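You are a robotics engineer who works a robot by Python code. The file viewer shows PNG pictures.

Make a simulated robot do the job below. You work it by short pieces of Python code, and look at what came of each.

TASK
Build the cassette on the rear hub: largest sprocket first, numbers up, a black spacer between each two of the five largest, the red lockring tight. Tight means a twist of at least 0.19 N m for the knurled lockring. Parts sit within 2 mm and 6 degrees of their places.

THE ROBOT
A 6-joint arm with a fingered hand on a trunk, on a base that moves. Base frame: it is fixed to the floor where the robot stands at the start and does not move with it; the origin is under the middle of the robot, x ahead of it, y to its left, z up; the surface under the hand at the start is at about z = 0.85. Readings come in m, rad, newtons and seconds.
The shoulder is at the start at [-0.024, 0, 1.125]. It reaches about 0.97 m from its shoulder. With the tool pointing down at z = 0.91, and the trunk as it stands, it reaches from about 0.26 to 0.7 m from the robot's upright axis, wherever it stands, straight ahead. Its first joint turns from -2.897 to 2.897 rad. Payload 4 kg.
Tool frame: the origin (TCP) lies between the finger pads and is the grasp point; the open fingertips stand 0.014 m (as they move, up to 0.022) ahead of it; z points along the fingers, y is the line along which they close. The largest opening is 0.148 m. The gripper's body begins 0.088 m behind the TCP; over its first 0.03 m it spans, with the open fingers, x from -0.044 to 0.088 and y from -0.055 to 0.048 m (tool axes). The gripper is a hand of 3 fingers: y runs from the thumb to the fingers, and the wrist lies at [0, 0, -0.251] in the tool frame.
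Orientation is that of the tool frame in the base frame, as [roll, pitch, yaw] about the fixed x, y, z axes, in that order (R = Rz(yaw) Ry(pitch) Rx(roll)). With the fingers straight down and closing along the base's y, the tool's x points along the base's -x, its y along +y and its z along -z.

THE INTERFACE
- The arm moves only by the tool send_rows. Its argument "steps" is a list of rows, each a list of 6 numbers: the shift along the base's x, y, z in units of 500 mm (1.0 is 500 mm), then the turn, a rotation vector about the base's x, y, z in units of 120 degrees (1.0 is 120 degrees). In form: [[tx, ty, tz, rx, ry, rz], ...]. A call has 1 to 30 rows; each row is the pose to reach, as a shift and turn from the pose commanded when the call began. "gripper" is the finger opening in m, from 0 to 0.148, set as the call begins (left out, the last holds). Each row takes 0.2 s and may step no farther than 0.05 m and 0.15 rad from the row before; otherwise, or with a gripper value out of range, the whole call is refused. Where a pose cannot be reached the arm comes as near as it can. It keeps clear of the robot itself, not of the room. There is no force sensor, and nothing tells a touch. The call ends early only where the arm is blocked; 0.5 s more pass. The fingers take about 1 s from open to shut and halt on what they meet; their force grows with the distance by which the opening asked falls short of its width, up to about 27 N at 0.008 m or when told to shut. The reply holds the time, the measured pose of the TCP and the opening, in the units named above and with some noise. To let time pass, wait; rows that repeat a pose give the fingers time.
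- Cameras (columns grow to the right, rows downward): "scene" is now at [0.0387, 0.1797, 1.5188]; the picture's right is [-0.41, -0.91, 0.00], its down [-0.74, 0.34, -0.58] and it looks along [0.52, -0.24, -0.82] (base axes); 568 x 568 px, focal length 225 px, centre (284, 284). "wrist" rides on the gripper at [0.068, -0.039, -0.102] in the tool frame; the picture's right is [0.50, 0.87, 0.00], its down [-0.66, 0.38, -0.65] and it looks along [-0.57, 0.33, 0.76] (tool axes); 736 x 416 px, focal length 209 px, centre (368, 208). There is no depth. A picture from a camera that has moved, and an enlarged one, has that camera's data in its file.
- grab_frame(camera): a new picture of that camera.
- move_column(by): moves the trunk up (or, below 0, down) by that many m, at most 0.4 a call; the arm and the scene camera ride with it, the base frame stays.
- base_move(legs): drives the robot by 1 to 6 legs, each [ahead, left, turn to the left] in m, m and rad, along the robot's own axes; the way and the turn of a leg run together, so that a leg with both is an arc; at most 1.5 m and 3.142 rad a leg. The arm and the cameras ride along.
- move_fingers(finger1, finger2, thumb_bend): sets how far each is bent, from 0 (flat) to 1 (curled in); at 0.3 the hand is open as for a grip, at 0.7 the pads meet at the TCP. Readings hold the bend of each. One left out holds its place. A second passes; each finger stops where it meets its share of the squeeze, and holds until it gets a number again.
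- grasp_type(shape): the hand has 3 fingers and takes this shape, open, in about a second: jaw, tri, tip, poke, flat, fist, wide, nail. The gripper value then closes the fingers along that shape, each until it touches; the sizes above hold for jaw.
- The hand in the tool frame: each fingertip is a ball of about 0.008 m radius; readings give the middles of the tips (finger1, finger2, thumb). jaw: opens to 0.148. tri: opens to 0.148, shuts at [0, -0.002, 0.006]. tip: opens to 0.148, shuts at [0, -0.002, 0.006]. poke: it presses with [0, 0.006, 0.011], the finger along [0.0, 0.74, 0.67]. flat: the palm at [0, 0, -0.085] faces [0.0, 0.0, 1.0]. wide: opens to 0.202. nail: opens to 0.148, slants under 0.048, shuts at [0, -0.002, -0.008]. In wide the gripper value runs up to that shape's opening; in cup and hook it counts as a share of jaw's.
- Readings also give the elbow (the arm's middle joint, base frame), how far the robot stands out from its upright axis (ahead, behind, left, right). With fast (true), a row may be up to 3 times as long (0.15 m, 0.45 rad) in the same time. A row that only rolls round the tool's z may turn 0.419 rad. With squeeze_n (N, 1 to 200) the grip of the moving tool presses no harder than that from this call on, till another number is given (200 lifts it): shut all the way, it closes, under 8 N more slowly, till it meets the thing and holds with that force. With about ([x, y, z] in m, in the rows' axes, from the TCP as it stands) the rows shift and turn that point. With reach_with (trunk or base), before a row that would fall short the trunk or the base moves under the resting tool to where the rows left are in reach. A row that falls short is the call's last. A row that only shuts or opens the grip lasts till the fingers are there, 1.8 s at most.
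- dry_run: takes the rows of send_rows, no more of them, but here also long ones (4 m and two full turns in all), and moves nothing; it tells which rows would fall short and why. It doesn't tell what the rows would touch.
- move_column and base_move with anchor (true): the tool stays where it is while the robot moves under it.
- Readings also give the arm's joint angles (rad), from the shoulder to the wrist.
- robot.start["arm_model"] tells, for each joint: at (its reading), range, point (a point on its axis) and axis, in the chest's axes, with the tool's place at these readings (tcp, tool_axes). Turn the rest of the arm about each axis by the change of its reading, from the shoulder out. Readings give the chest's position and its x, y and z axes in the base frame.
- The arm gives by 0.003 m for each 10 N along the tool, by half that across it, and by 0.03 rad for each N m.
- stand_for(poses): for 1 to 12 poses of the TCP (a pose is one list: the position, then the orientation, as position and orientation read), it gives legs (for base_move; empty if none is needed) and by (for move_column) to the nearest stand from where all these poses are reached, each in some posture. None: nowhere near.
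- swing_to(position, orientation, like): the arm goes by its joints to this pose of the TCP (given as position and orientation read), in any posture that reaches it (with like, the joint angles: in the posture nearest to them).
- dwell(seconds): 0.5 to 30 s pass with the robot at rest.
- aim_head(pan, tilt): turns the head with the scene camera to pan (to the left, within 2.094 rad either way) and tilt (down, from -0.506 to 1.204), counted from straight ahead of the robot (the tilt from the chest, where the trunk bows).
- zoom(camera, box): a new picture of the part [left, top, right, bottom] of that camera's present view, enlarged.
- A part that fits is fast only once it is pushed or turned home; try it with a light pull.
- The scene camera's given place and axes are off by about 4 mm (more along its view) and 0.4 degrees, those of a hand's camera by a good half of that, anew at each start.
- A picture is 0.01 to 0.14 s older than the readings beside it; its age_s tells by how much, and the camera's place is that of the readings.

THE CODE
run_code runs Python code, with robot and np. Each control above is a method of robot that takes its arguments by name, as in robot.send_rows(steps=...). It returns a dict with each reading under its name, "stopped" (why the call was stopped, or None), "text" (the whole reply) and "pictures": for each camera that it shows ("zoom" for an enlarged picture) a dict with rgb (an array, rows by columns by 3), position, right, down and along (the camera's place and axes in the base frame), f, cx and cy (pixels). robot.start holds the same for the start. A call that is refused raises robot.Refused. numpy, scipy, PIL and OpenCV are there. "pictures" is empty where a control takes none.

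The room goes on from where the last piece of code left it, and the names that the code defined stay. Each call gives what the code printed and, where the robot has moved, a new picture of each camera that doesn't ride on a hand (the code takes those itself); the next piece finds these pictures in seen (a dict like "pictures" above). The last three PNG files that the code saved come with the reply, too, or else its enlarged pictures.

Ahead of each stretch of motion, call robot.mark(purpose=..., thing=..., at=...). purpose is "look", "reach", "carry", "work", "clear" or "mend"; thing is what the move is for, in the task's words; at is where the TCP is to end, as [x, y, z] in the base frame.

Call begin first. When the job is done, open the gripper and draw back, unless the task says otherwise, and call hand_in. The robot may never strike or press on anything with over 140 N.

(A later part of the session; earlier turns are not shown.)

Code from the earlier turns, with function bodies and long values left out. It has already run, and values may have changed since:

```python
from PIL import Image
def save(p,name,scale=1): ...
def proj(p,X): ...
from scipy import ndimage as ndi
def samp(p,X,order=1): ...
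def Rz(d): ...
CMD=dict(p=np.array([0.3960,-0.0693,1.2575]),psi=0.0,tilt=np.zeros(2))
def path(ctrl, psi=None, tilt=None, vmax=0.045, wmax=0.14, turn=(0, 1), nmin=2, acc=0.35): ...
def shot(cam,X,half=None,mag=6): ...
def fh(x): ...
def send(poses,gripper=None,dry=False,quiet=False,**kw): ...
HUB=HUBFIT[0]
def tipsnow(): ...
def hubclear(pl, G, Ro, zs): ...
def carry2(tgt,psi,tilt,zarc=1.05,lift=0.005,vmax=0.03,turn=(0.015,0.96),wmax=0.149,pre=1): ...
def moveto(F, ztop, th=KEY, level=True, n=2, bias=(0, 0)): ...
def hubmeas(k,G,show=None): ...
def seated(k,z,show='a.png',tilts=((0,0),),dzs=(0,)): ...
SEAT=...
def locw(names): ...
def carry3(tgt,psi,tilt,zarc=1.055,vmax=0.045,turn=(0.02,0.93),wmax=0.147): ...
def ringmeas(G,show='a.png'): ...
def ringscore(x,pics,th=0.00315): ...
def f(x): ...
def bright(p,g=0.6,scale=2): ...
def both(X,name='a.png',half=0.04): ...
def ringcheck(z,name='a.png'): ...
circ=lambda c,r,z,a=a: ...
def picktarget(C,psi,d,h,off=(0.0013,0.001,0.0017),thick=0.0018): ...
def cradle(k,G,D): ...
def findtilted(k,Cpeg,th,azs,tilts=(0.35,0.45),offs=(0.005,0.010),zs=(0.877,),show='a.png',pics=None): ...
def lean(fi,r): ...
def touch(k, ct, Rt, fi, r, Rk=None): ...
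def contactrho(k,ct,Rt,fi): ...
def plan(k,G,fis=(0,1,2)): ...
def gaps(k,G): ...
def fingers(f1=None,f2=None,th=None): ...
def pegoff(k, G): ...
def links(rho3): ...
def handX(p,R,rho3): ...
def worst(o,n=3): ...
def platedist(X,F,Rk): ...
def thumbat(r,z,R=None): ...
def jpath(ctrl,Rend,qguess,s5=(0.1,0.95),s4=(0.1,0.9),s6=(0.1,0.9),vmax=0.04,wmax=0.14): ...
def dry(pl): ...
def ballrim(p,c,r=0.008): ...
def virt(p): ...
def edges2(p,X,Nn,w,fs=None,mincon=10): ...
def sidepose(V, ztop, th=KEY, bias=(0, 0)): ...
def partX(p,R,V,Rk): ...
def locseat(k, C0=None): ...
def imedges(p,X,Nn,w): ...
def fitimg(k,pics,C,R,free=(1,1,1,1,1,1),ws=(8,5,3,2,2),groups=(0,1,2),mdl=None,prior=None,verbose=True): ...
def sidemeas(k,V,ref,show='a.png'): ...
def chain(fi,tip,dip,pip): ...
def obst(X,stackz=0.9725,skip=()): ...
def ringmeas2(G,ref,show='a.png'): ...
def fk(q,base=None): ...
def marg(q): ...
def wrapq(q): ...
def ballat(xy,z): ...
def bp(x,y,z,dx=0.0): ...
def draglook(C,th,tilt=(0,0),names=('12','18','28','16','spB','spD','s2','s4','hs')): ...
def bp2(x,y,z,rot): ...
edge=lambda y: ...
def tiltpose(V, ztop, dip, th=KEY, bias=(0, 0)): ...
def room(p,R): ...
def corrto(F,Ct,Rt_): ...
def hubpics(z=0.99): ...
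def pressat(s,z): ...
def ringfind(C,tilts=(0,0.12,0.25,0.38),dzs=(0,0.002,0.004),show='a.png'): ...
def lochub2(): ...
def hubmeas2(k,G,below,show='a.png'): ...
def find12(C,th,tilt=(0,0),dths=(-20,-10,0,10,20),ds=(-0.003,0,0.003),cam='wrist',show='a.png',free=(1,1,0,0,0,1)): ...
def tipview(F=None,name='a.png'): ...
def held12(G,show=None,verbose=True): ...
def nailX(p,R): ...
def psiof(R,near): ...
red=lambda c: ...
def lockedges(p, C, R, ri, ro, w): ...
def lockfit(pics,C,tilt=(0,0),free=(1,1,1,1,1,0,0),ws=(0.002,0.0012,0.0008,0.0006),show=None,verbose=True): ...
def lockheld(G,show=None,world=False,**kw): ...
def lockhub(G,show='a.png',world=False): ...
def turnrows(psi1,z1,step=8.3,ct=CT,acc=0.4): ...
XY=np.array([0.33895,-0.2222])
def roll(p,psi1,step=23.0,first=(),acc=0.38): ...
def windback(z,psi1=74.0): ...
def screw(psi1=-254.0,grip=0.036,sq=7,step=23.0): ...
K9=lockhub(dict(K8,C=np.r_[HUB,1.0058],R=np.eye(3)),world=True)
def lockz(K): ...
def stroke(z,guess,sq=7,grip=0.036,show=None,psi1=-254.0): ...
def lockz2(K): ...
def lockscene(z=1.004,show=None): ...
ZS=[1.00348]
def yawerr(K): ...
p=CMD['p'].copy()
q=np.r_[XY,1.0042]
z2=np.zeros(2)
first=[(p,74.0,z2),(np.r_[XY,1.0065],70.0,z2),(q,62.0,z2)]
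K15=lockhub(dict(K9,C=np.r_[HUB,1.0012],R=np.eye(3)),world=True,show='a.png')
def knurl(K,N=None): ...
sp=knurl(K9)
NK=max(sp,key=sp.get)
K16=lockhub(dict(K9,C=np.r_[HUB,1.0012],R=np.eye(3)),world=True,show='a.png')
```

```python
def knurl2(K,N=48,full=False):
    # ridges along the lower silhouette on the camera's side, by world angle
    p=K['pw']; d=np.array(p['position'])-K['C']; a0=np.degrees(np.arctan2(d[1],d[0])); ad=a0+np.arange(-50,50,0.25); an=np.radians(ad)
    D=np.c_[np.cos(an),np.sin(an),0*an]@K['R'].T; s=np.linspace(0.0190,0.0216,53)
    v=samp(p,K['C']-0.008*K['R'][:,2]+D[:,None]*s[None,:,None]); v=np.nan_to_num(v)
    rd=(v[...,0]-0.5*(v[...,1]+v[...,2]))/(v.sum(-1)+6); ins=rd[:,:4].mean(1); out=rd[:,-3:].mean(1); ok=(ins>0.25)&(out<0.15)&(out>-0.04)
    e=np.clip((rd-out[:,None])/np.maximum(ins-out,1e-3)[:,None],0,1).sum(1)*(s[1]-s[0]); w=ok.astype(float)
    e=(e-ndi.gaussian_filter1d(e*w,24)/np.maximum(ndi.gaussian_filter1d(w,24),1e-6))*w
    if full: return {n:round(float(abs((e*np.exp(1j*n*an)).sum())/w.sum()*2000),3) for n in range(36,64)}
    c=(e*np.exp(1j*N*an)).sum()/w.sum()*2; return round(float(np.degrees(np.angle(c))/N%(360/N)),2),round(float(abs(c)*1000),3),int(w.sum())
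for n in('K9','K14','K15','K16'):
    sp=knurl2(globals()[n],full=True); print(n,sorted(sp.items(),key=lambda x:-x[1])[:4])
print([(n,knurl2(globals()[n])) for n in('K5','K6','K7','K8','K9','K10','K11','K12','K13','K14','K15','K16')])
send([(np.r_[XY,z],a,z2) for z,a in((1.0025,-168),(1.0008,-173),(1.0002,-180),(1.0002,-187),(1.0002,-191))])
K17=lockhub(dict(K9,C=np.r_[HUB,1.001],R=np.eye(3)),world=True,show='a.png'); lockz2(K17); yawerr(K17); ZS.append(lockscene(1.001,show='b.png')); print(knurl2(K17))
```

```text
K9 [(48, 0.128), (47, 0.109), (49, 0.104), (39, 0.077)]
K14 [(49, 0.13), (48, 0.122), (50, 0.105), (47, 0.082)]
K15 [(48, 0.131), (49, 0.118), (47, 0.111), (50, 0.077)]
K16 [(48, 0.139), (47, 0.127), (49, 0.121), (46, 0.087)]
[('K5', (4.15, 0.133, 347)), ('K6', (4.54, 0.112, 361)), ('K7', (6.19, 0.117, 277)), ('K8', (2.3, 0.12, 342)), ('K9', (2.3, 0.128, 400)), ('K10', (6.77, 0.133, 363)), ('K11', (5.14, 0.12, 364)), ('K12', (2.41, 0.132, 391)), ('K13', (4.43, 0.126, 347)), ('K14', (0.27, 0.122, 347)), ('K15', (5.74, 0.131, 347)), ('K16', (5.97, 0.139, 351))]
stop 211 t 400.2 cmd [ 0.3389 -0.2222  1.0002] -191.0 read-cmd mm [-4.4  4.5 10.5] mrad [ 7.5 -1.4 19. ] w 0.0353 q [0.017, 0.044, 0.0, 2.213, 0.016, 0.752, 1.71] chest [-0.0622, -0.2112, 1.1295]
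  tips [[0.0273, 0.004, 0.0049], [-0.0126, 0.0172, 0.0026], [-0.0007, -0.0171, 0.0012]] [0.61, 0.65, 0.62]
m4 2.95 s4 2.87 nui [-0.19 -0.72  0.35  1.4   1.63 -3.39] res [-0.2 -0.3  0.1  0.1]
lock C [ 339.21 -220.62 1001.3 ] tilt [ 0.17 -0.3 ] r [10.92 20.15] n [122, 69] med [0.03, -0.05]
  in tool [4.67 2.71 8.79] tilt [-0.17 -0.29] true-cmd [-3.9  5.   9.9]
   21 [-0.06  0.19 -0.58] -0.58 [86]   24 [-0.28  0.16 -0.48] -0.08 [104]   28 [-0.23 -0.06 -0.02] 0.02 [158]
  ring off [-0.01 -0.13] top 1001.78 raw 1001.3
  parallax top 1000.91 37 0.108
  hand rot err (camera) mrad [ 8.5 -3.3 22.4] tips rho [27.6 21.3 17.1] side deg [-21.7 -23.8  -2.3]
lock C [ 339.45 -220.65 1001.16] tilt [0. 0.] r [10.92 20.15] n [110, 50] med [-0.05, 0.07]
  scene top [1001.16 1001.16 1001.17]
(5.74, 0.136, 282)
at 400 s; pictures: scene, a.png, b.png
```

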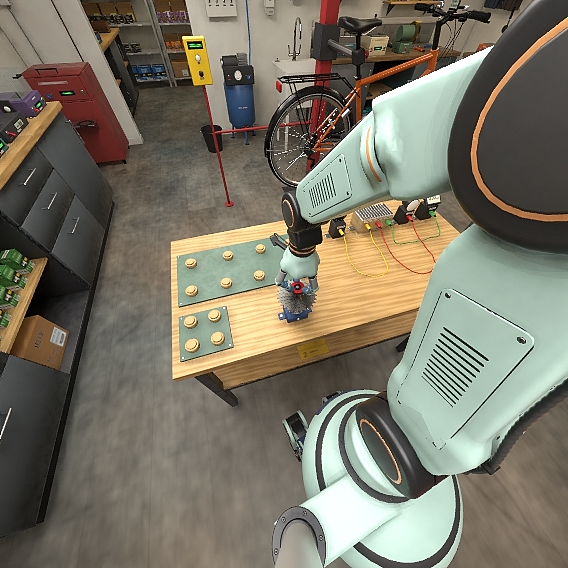

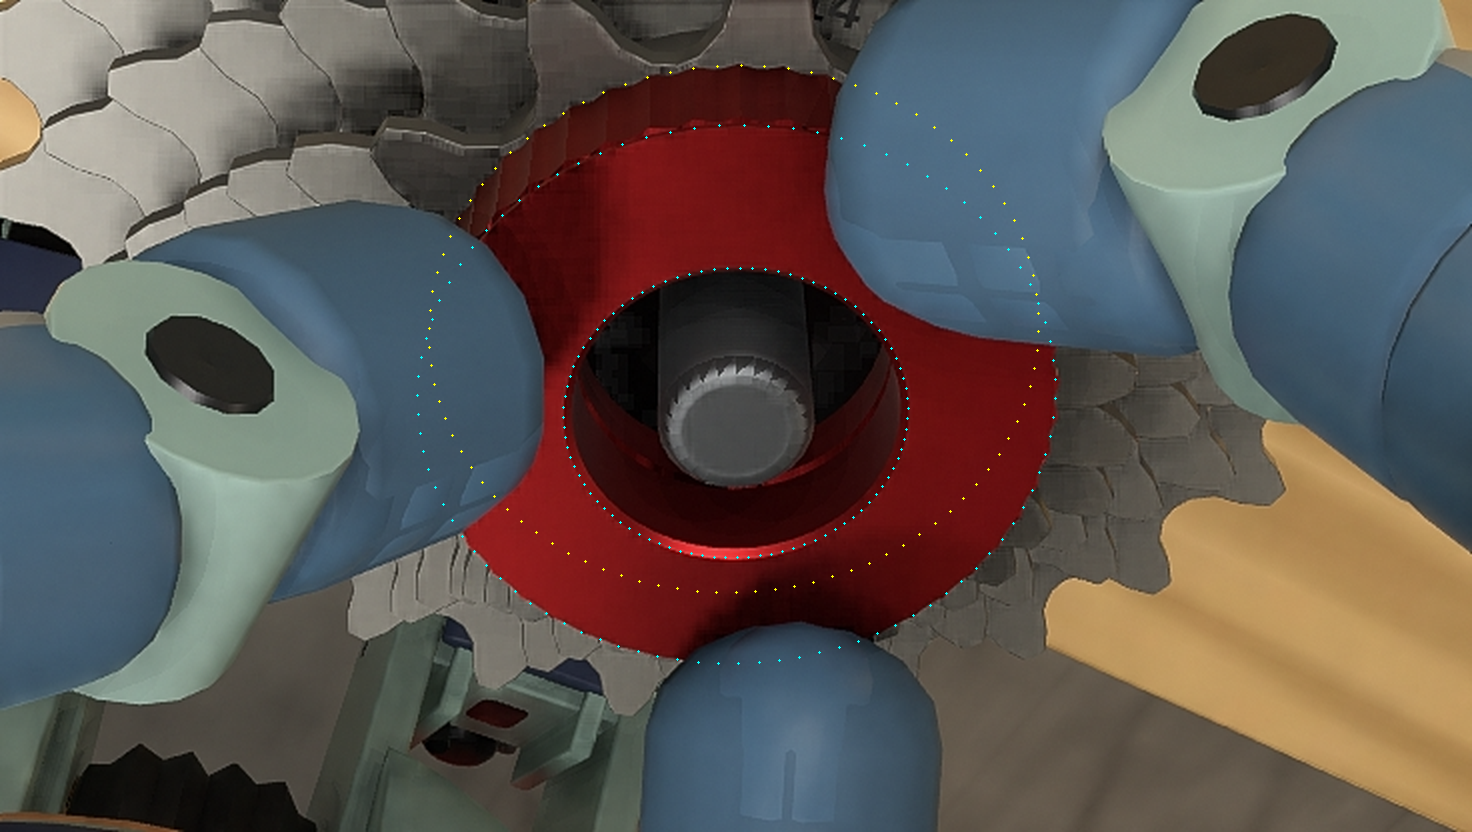

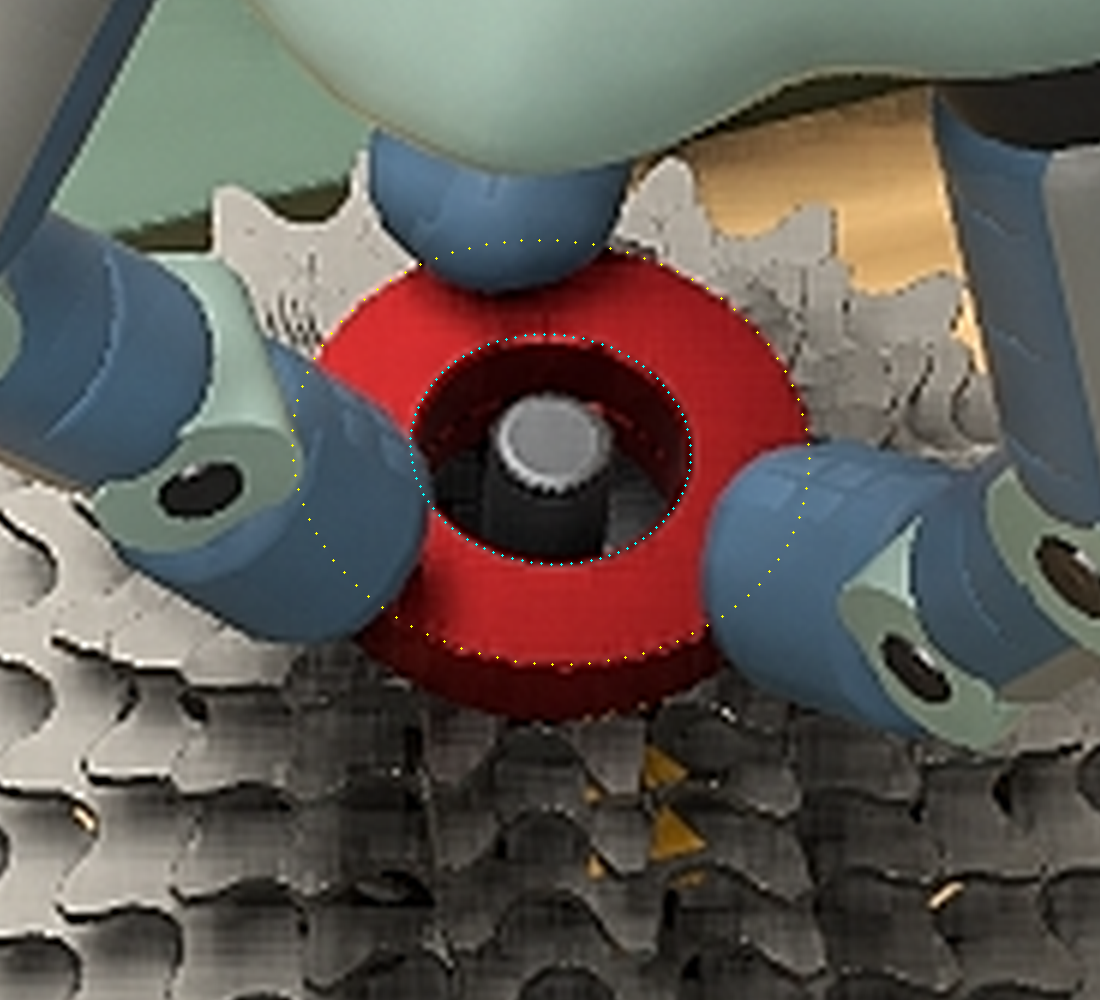

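```python
fin=np.array([0.335,-0.245,1.09])
robot.mark(purpose='clear',thing='red lockring',at=[float(x) for x in fin])
send([(np.r_[XY,z],-191.0,z2) for z in(1.005,1.011)],quiet=True)
c0=CMD['p'].copy()
pl=path([c0+[0,0,0.025],c0+[0,-0.004,0.055],fin],vmax=0.03); print(dry(pl))
send(pl,gripper=0.09,squeeze_n=200)
locw(['12','24','16','m3','m4','28','18','spD','spB','spA','s2','s4','21','14'])
ZS.append(lockscene(1.001,show=None))
pw=shot('wrist',np.r_[HUB,0.98],0.06); save(pw,'a.png',2)
ps=shot('scene',np.r_[HUB,0.975],0.045); u,v=proj(ps,np.r_[HUB,0.975])[0]; Image.fromarray(ps['rgb'][int(v)-140:int(v)+160,int(u)-160:int(u)+160]).resize((1280,1200),Image.LANCZOS).save('b.png')
for k in ('28','24','21','18','16','14','12'):
    S=SEAT[k]; F=fitimg(k,[pw,ps],S['C'],Rz(S['th']),groups=(1,),ws=(4,3,2))
KF=lockfit([shot('wrist',np.r_[HUB,1.001],0.03),ps],np.r_[HUB,1.001]); print(knurl2(KF))
pz=shot('scene',np.array([0.45,-0.15,0.86]),0.3,mag=2); save(pz,'c.png',2)
```

```text
every row is in reach
stop 213 t 402.6 cmd [ 0.335 -0.245  1.09 ] -191.0 read-cmd mm [-0.1  1.3  0.9] mrad [-4.3 -3.2 -2. ] w 0.0904 q [0.08, -0.086, 0.0, 2.1, 0.007, 0.991, 1.676] chest [-0.0605, -0.2129, 1.1295]
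  tips [[0.0459, 0.0256, 0.0062], [-0.0452, 0.0263, 0.0055], [0.0, -0.0528, 0.0061]] [0.46, 0.46, 0.46]
m4 2.96 s4 2.87 nui [-0.06 -0.72  0.38  1.68 -0.45  1.61] res [-0.3 -0.1  0.3 -0.3]
lock C [ 339.45 -220.65 1001.1 ] tilt [0. 0.] r [10.92 20.15] n [120, 94] med [-0.1, 0.13]
  scene top [1001.1 1001.1 1001.1]
28 C [ 338.99 -220.16  963.15] th 171.26 tilt [-0.12 -0.02] in [175, 208] of [222, 252] mad [0.37, 0.32] sd [0.01 0.01 0.03 0.66 0.66 0.22]
24 C [ 338.95 -220.07  968.11] th 172.29 tilt [-0.16  0.  ] in [134, 150] of [200, 188] mad [0.47, 0.43] sd [0.01 0.01 0.04 0.99 1.16 0.28]
21 C [ 339.29 -220.01  973.32] th 171.84 tilt [-0.12 -0.18] in [132, 122] of [174, 161] mad [0.41, 0.47] sd [0.01 0.02 0.04 1.13 1.4  0.34]
18 C [ 338.97 -220.28  978.22] th 172.05 tilt [-0.2  -0.08] in [100, 76] of [141, 129] mad [0.44, 0.58] sd [0.02 0.02 0.05 1.56 1.81 0.46]
16 C [ 339.05 -220.11  983.24] th 171.29 tilt [ 0.12 -0.21] in [87, 68] of [117, 106] mad [0.38, 0.54] sd [0.02 0.02 0.05 1.89 2.25 0.58]
14 C [ 339.05 -220.04  988.5 ] th 171.25 tilt [-0.12 -0.07] in [82, 53] of [100, 89] mad [0.35, 0.69] sd [0.02 0.02 0.05 2.39 2.82 0.67]
12 C [ 339.05 -219.96  993.65] th 171.19 tilt [ 0.   -0.17] in [64, 31] of [64, 53] mad [0.18, 0.67] sd [0.02 0.02 0.06 2.7  3.48 0.81]
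lock C [ 338.99 -220.04 1001.7 ] tilt [ 0.08 -0.36] r [10.92 20.15] n [134, 119, 44, 72] med [0.03, 0.02, -0.31, 0.14]
  in tool [ -1.82 -22.18  88.3 ] tilt [0.03 0.44] true-cmd [1.1 3.4 0.1]
(6.01, 0.162, 389)
at 403 s; pictures: scene, a.png, b.png, c.png
```

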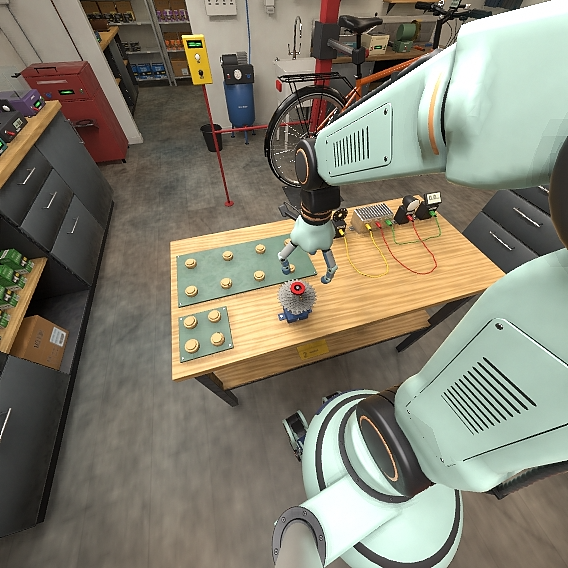

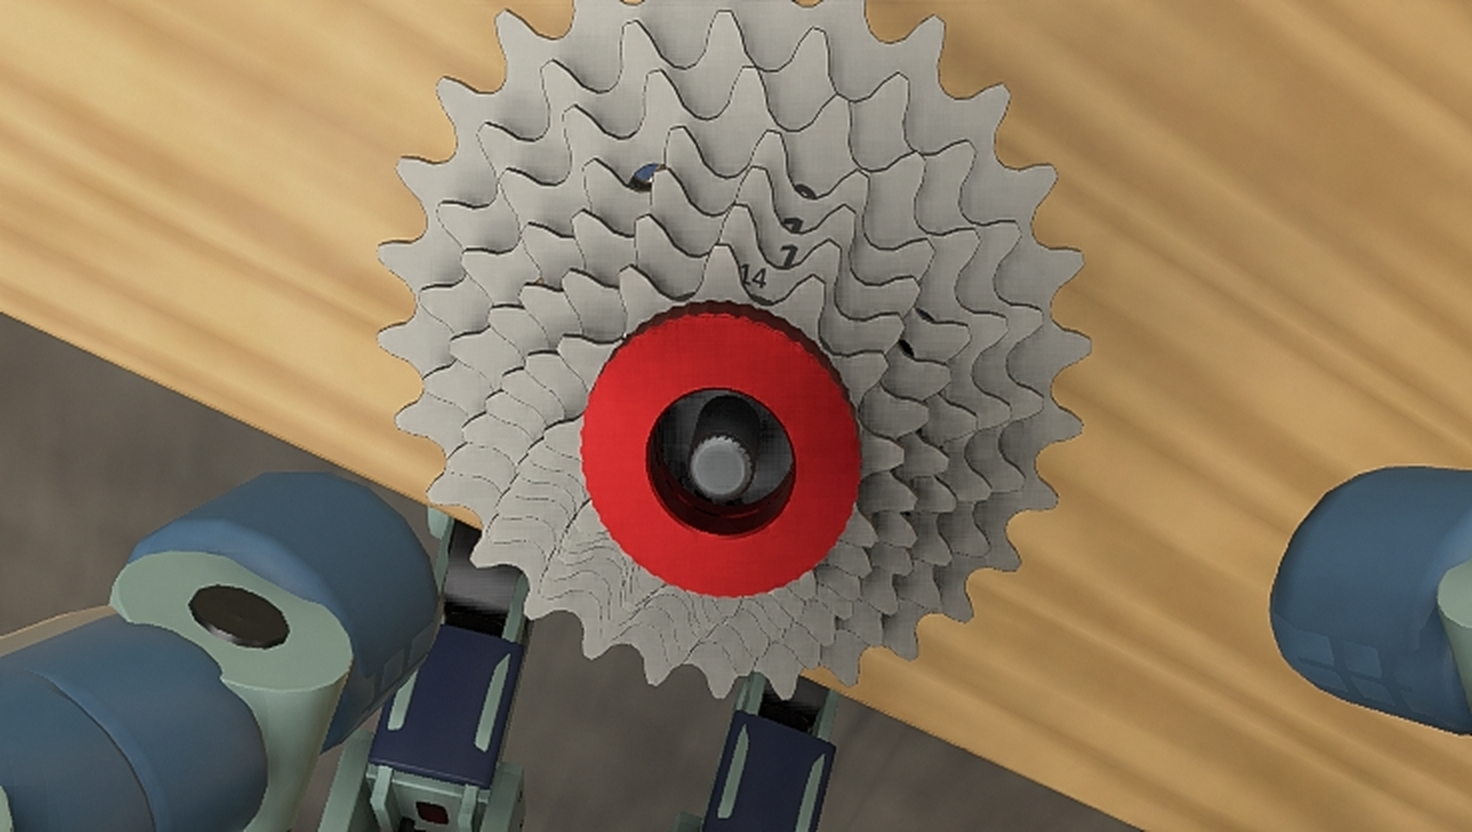

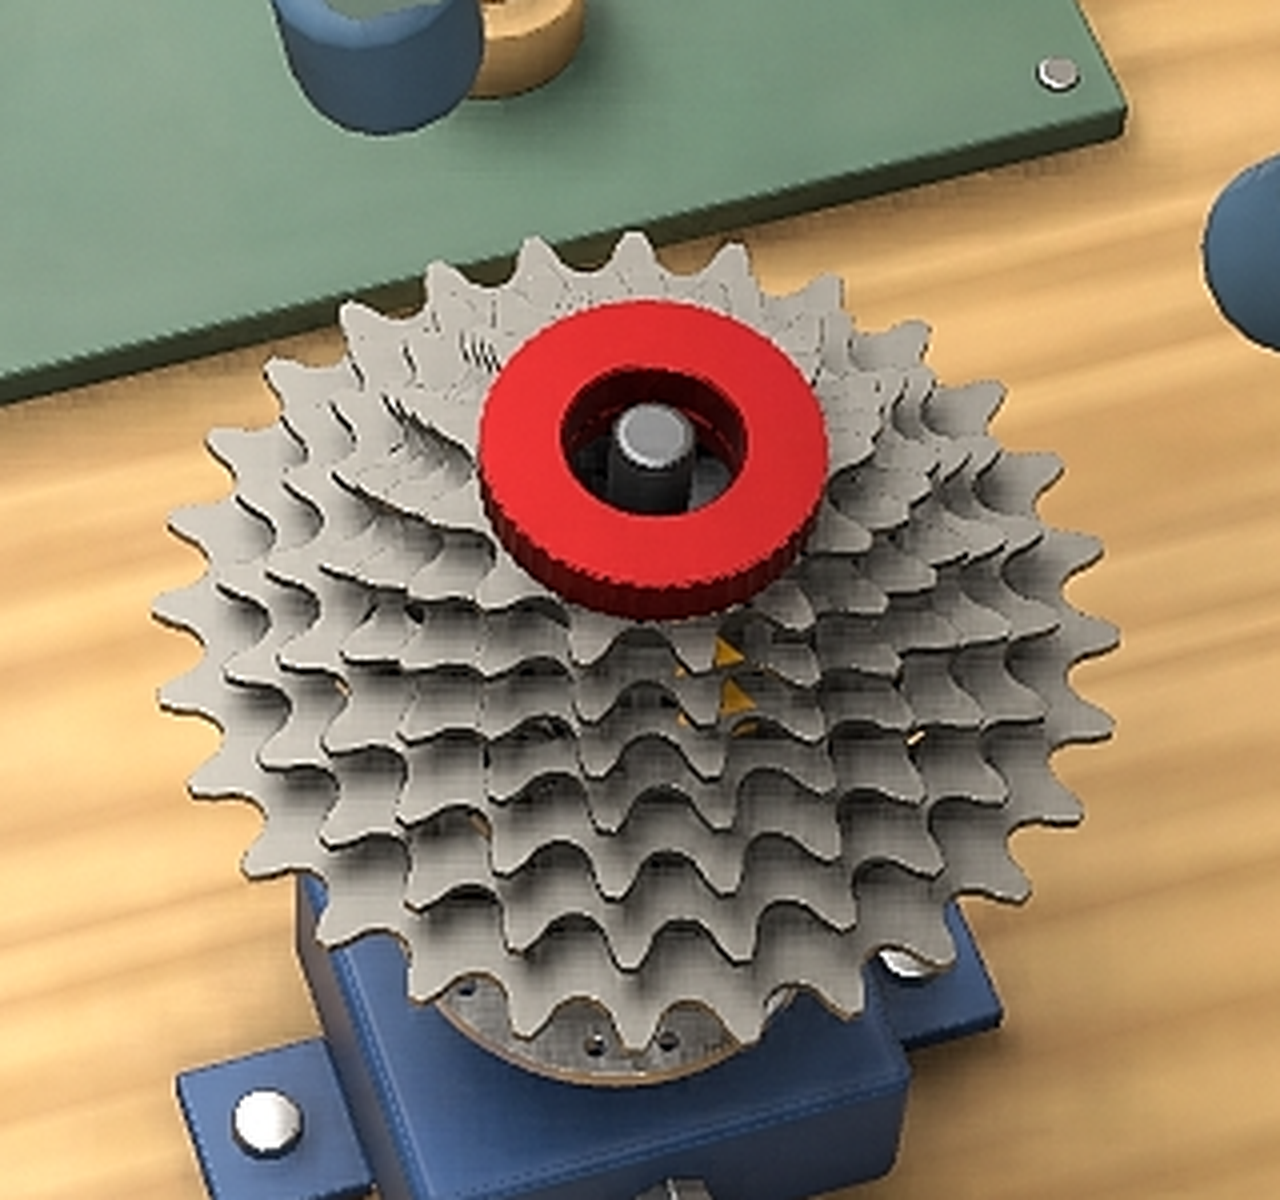

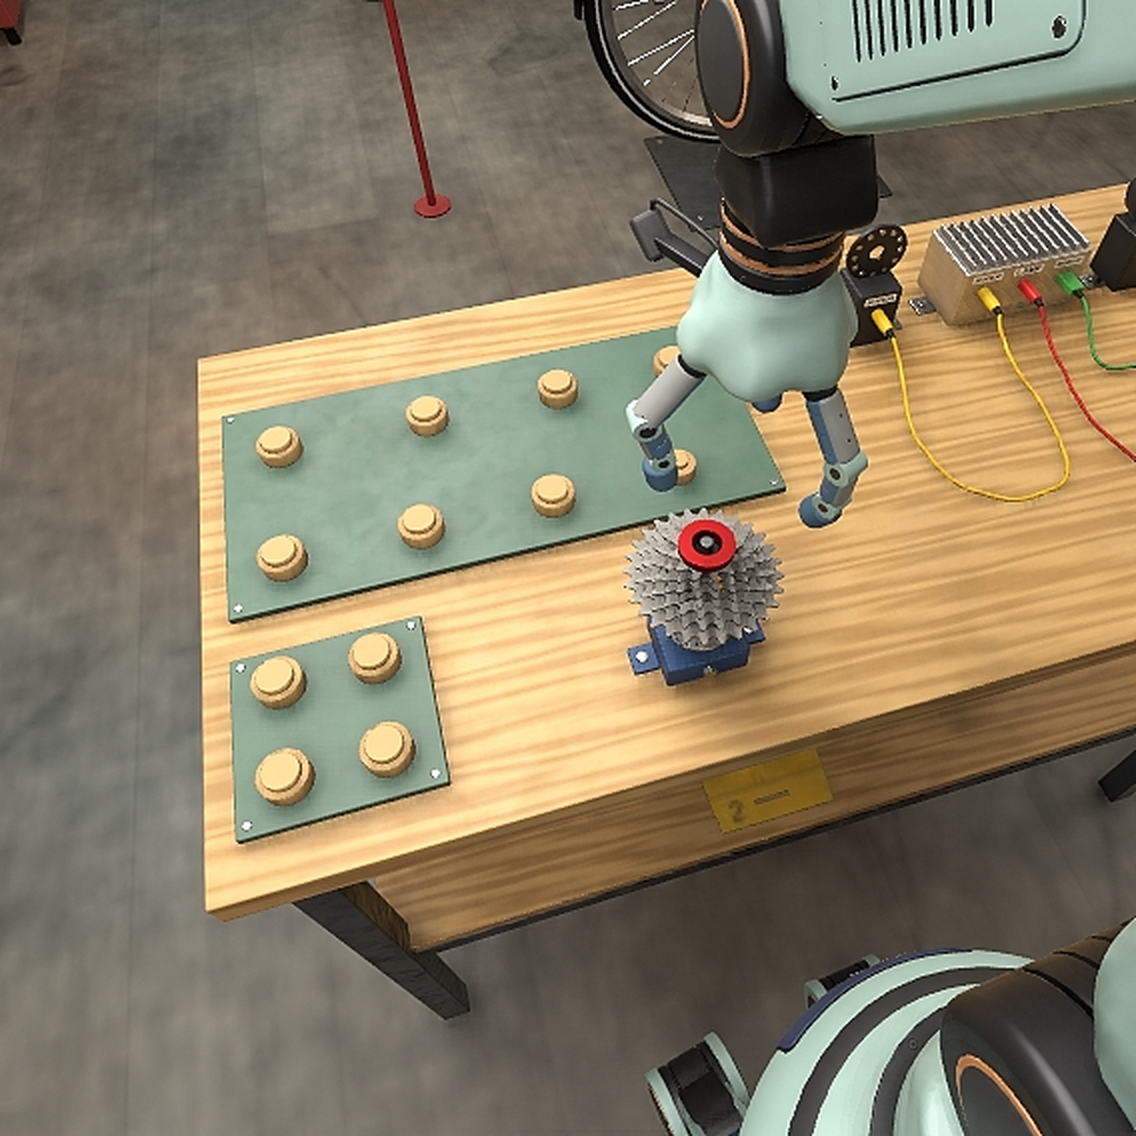

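Request:
hand_in()

```text
Handed in.
```

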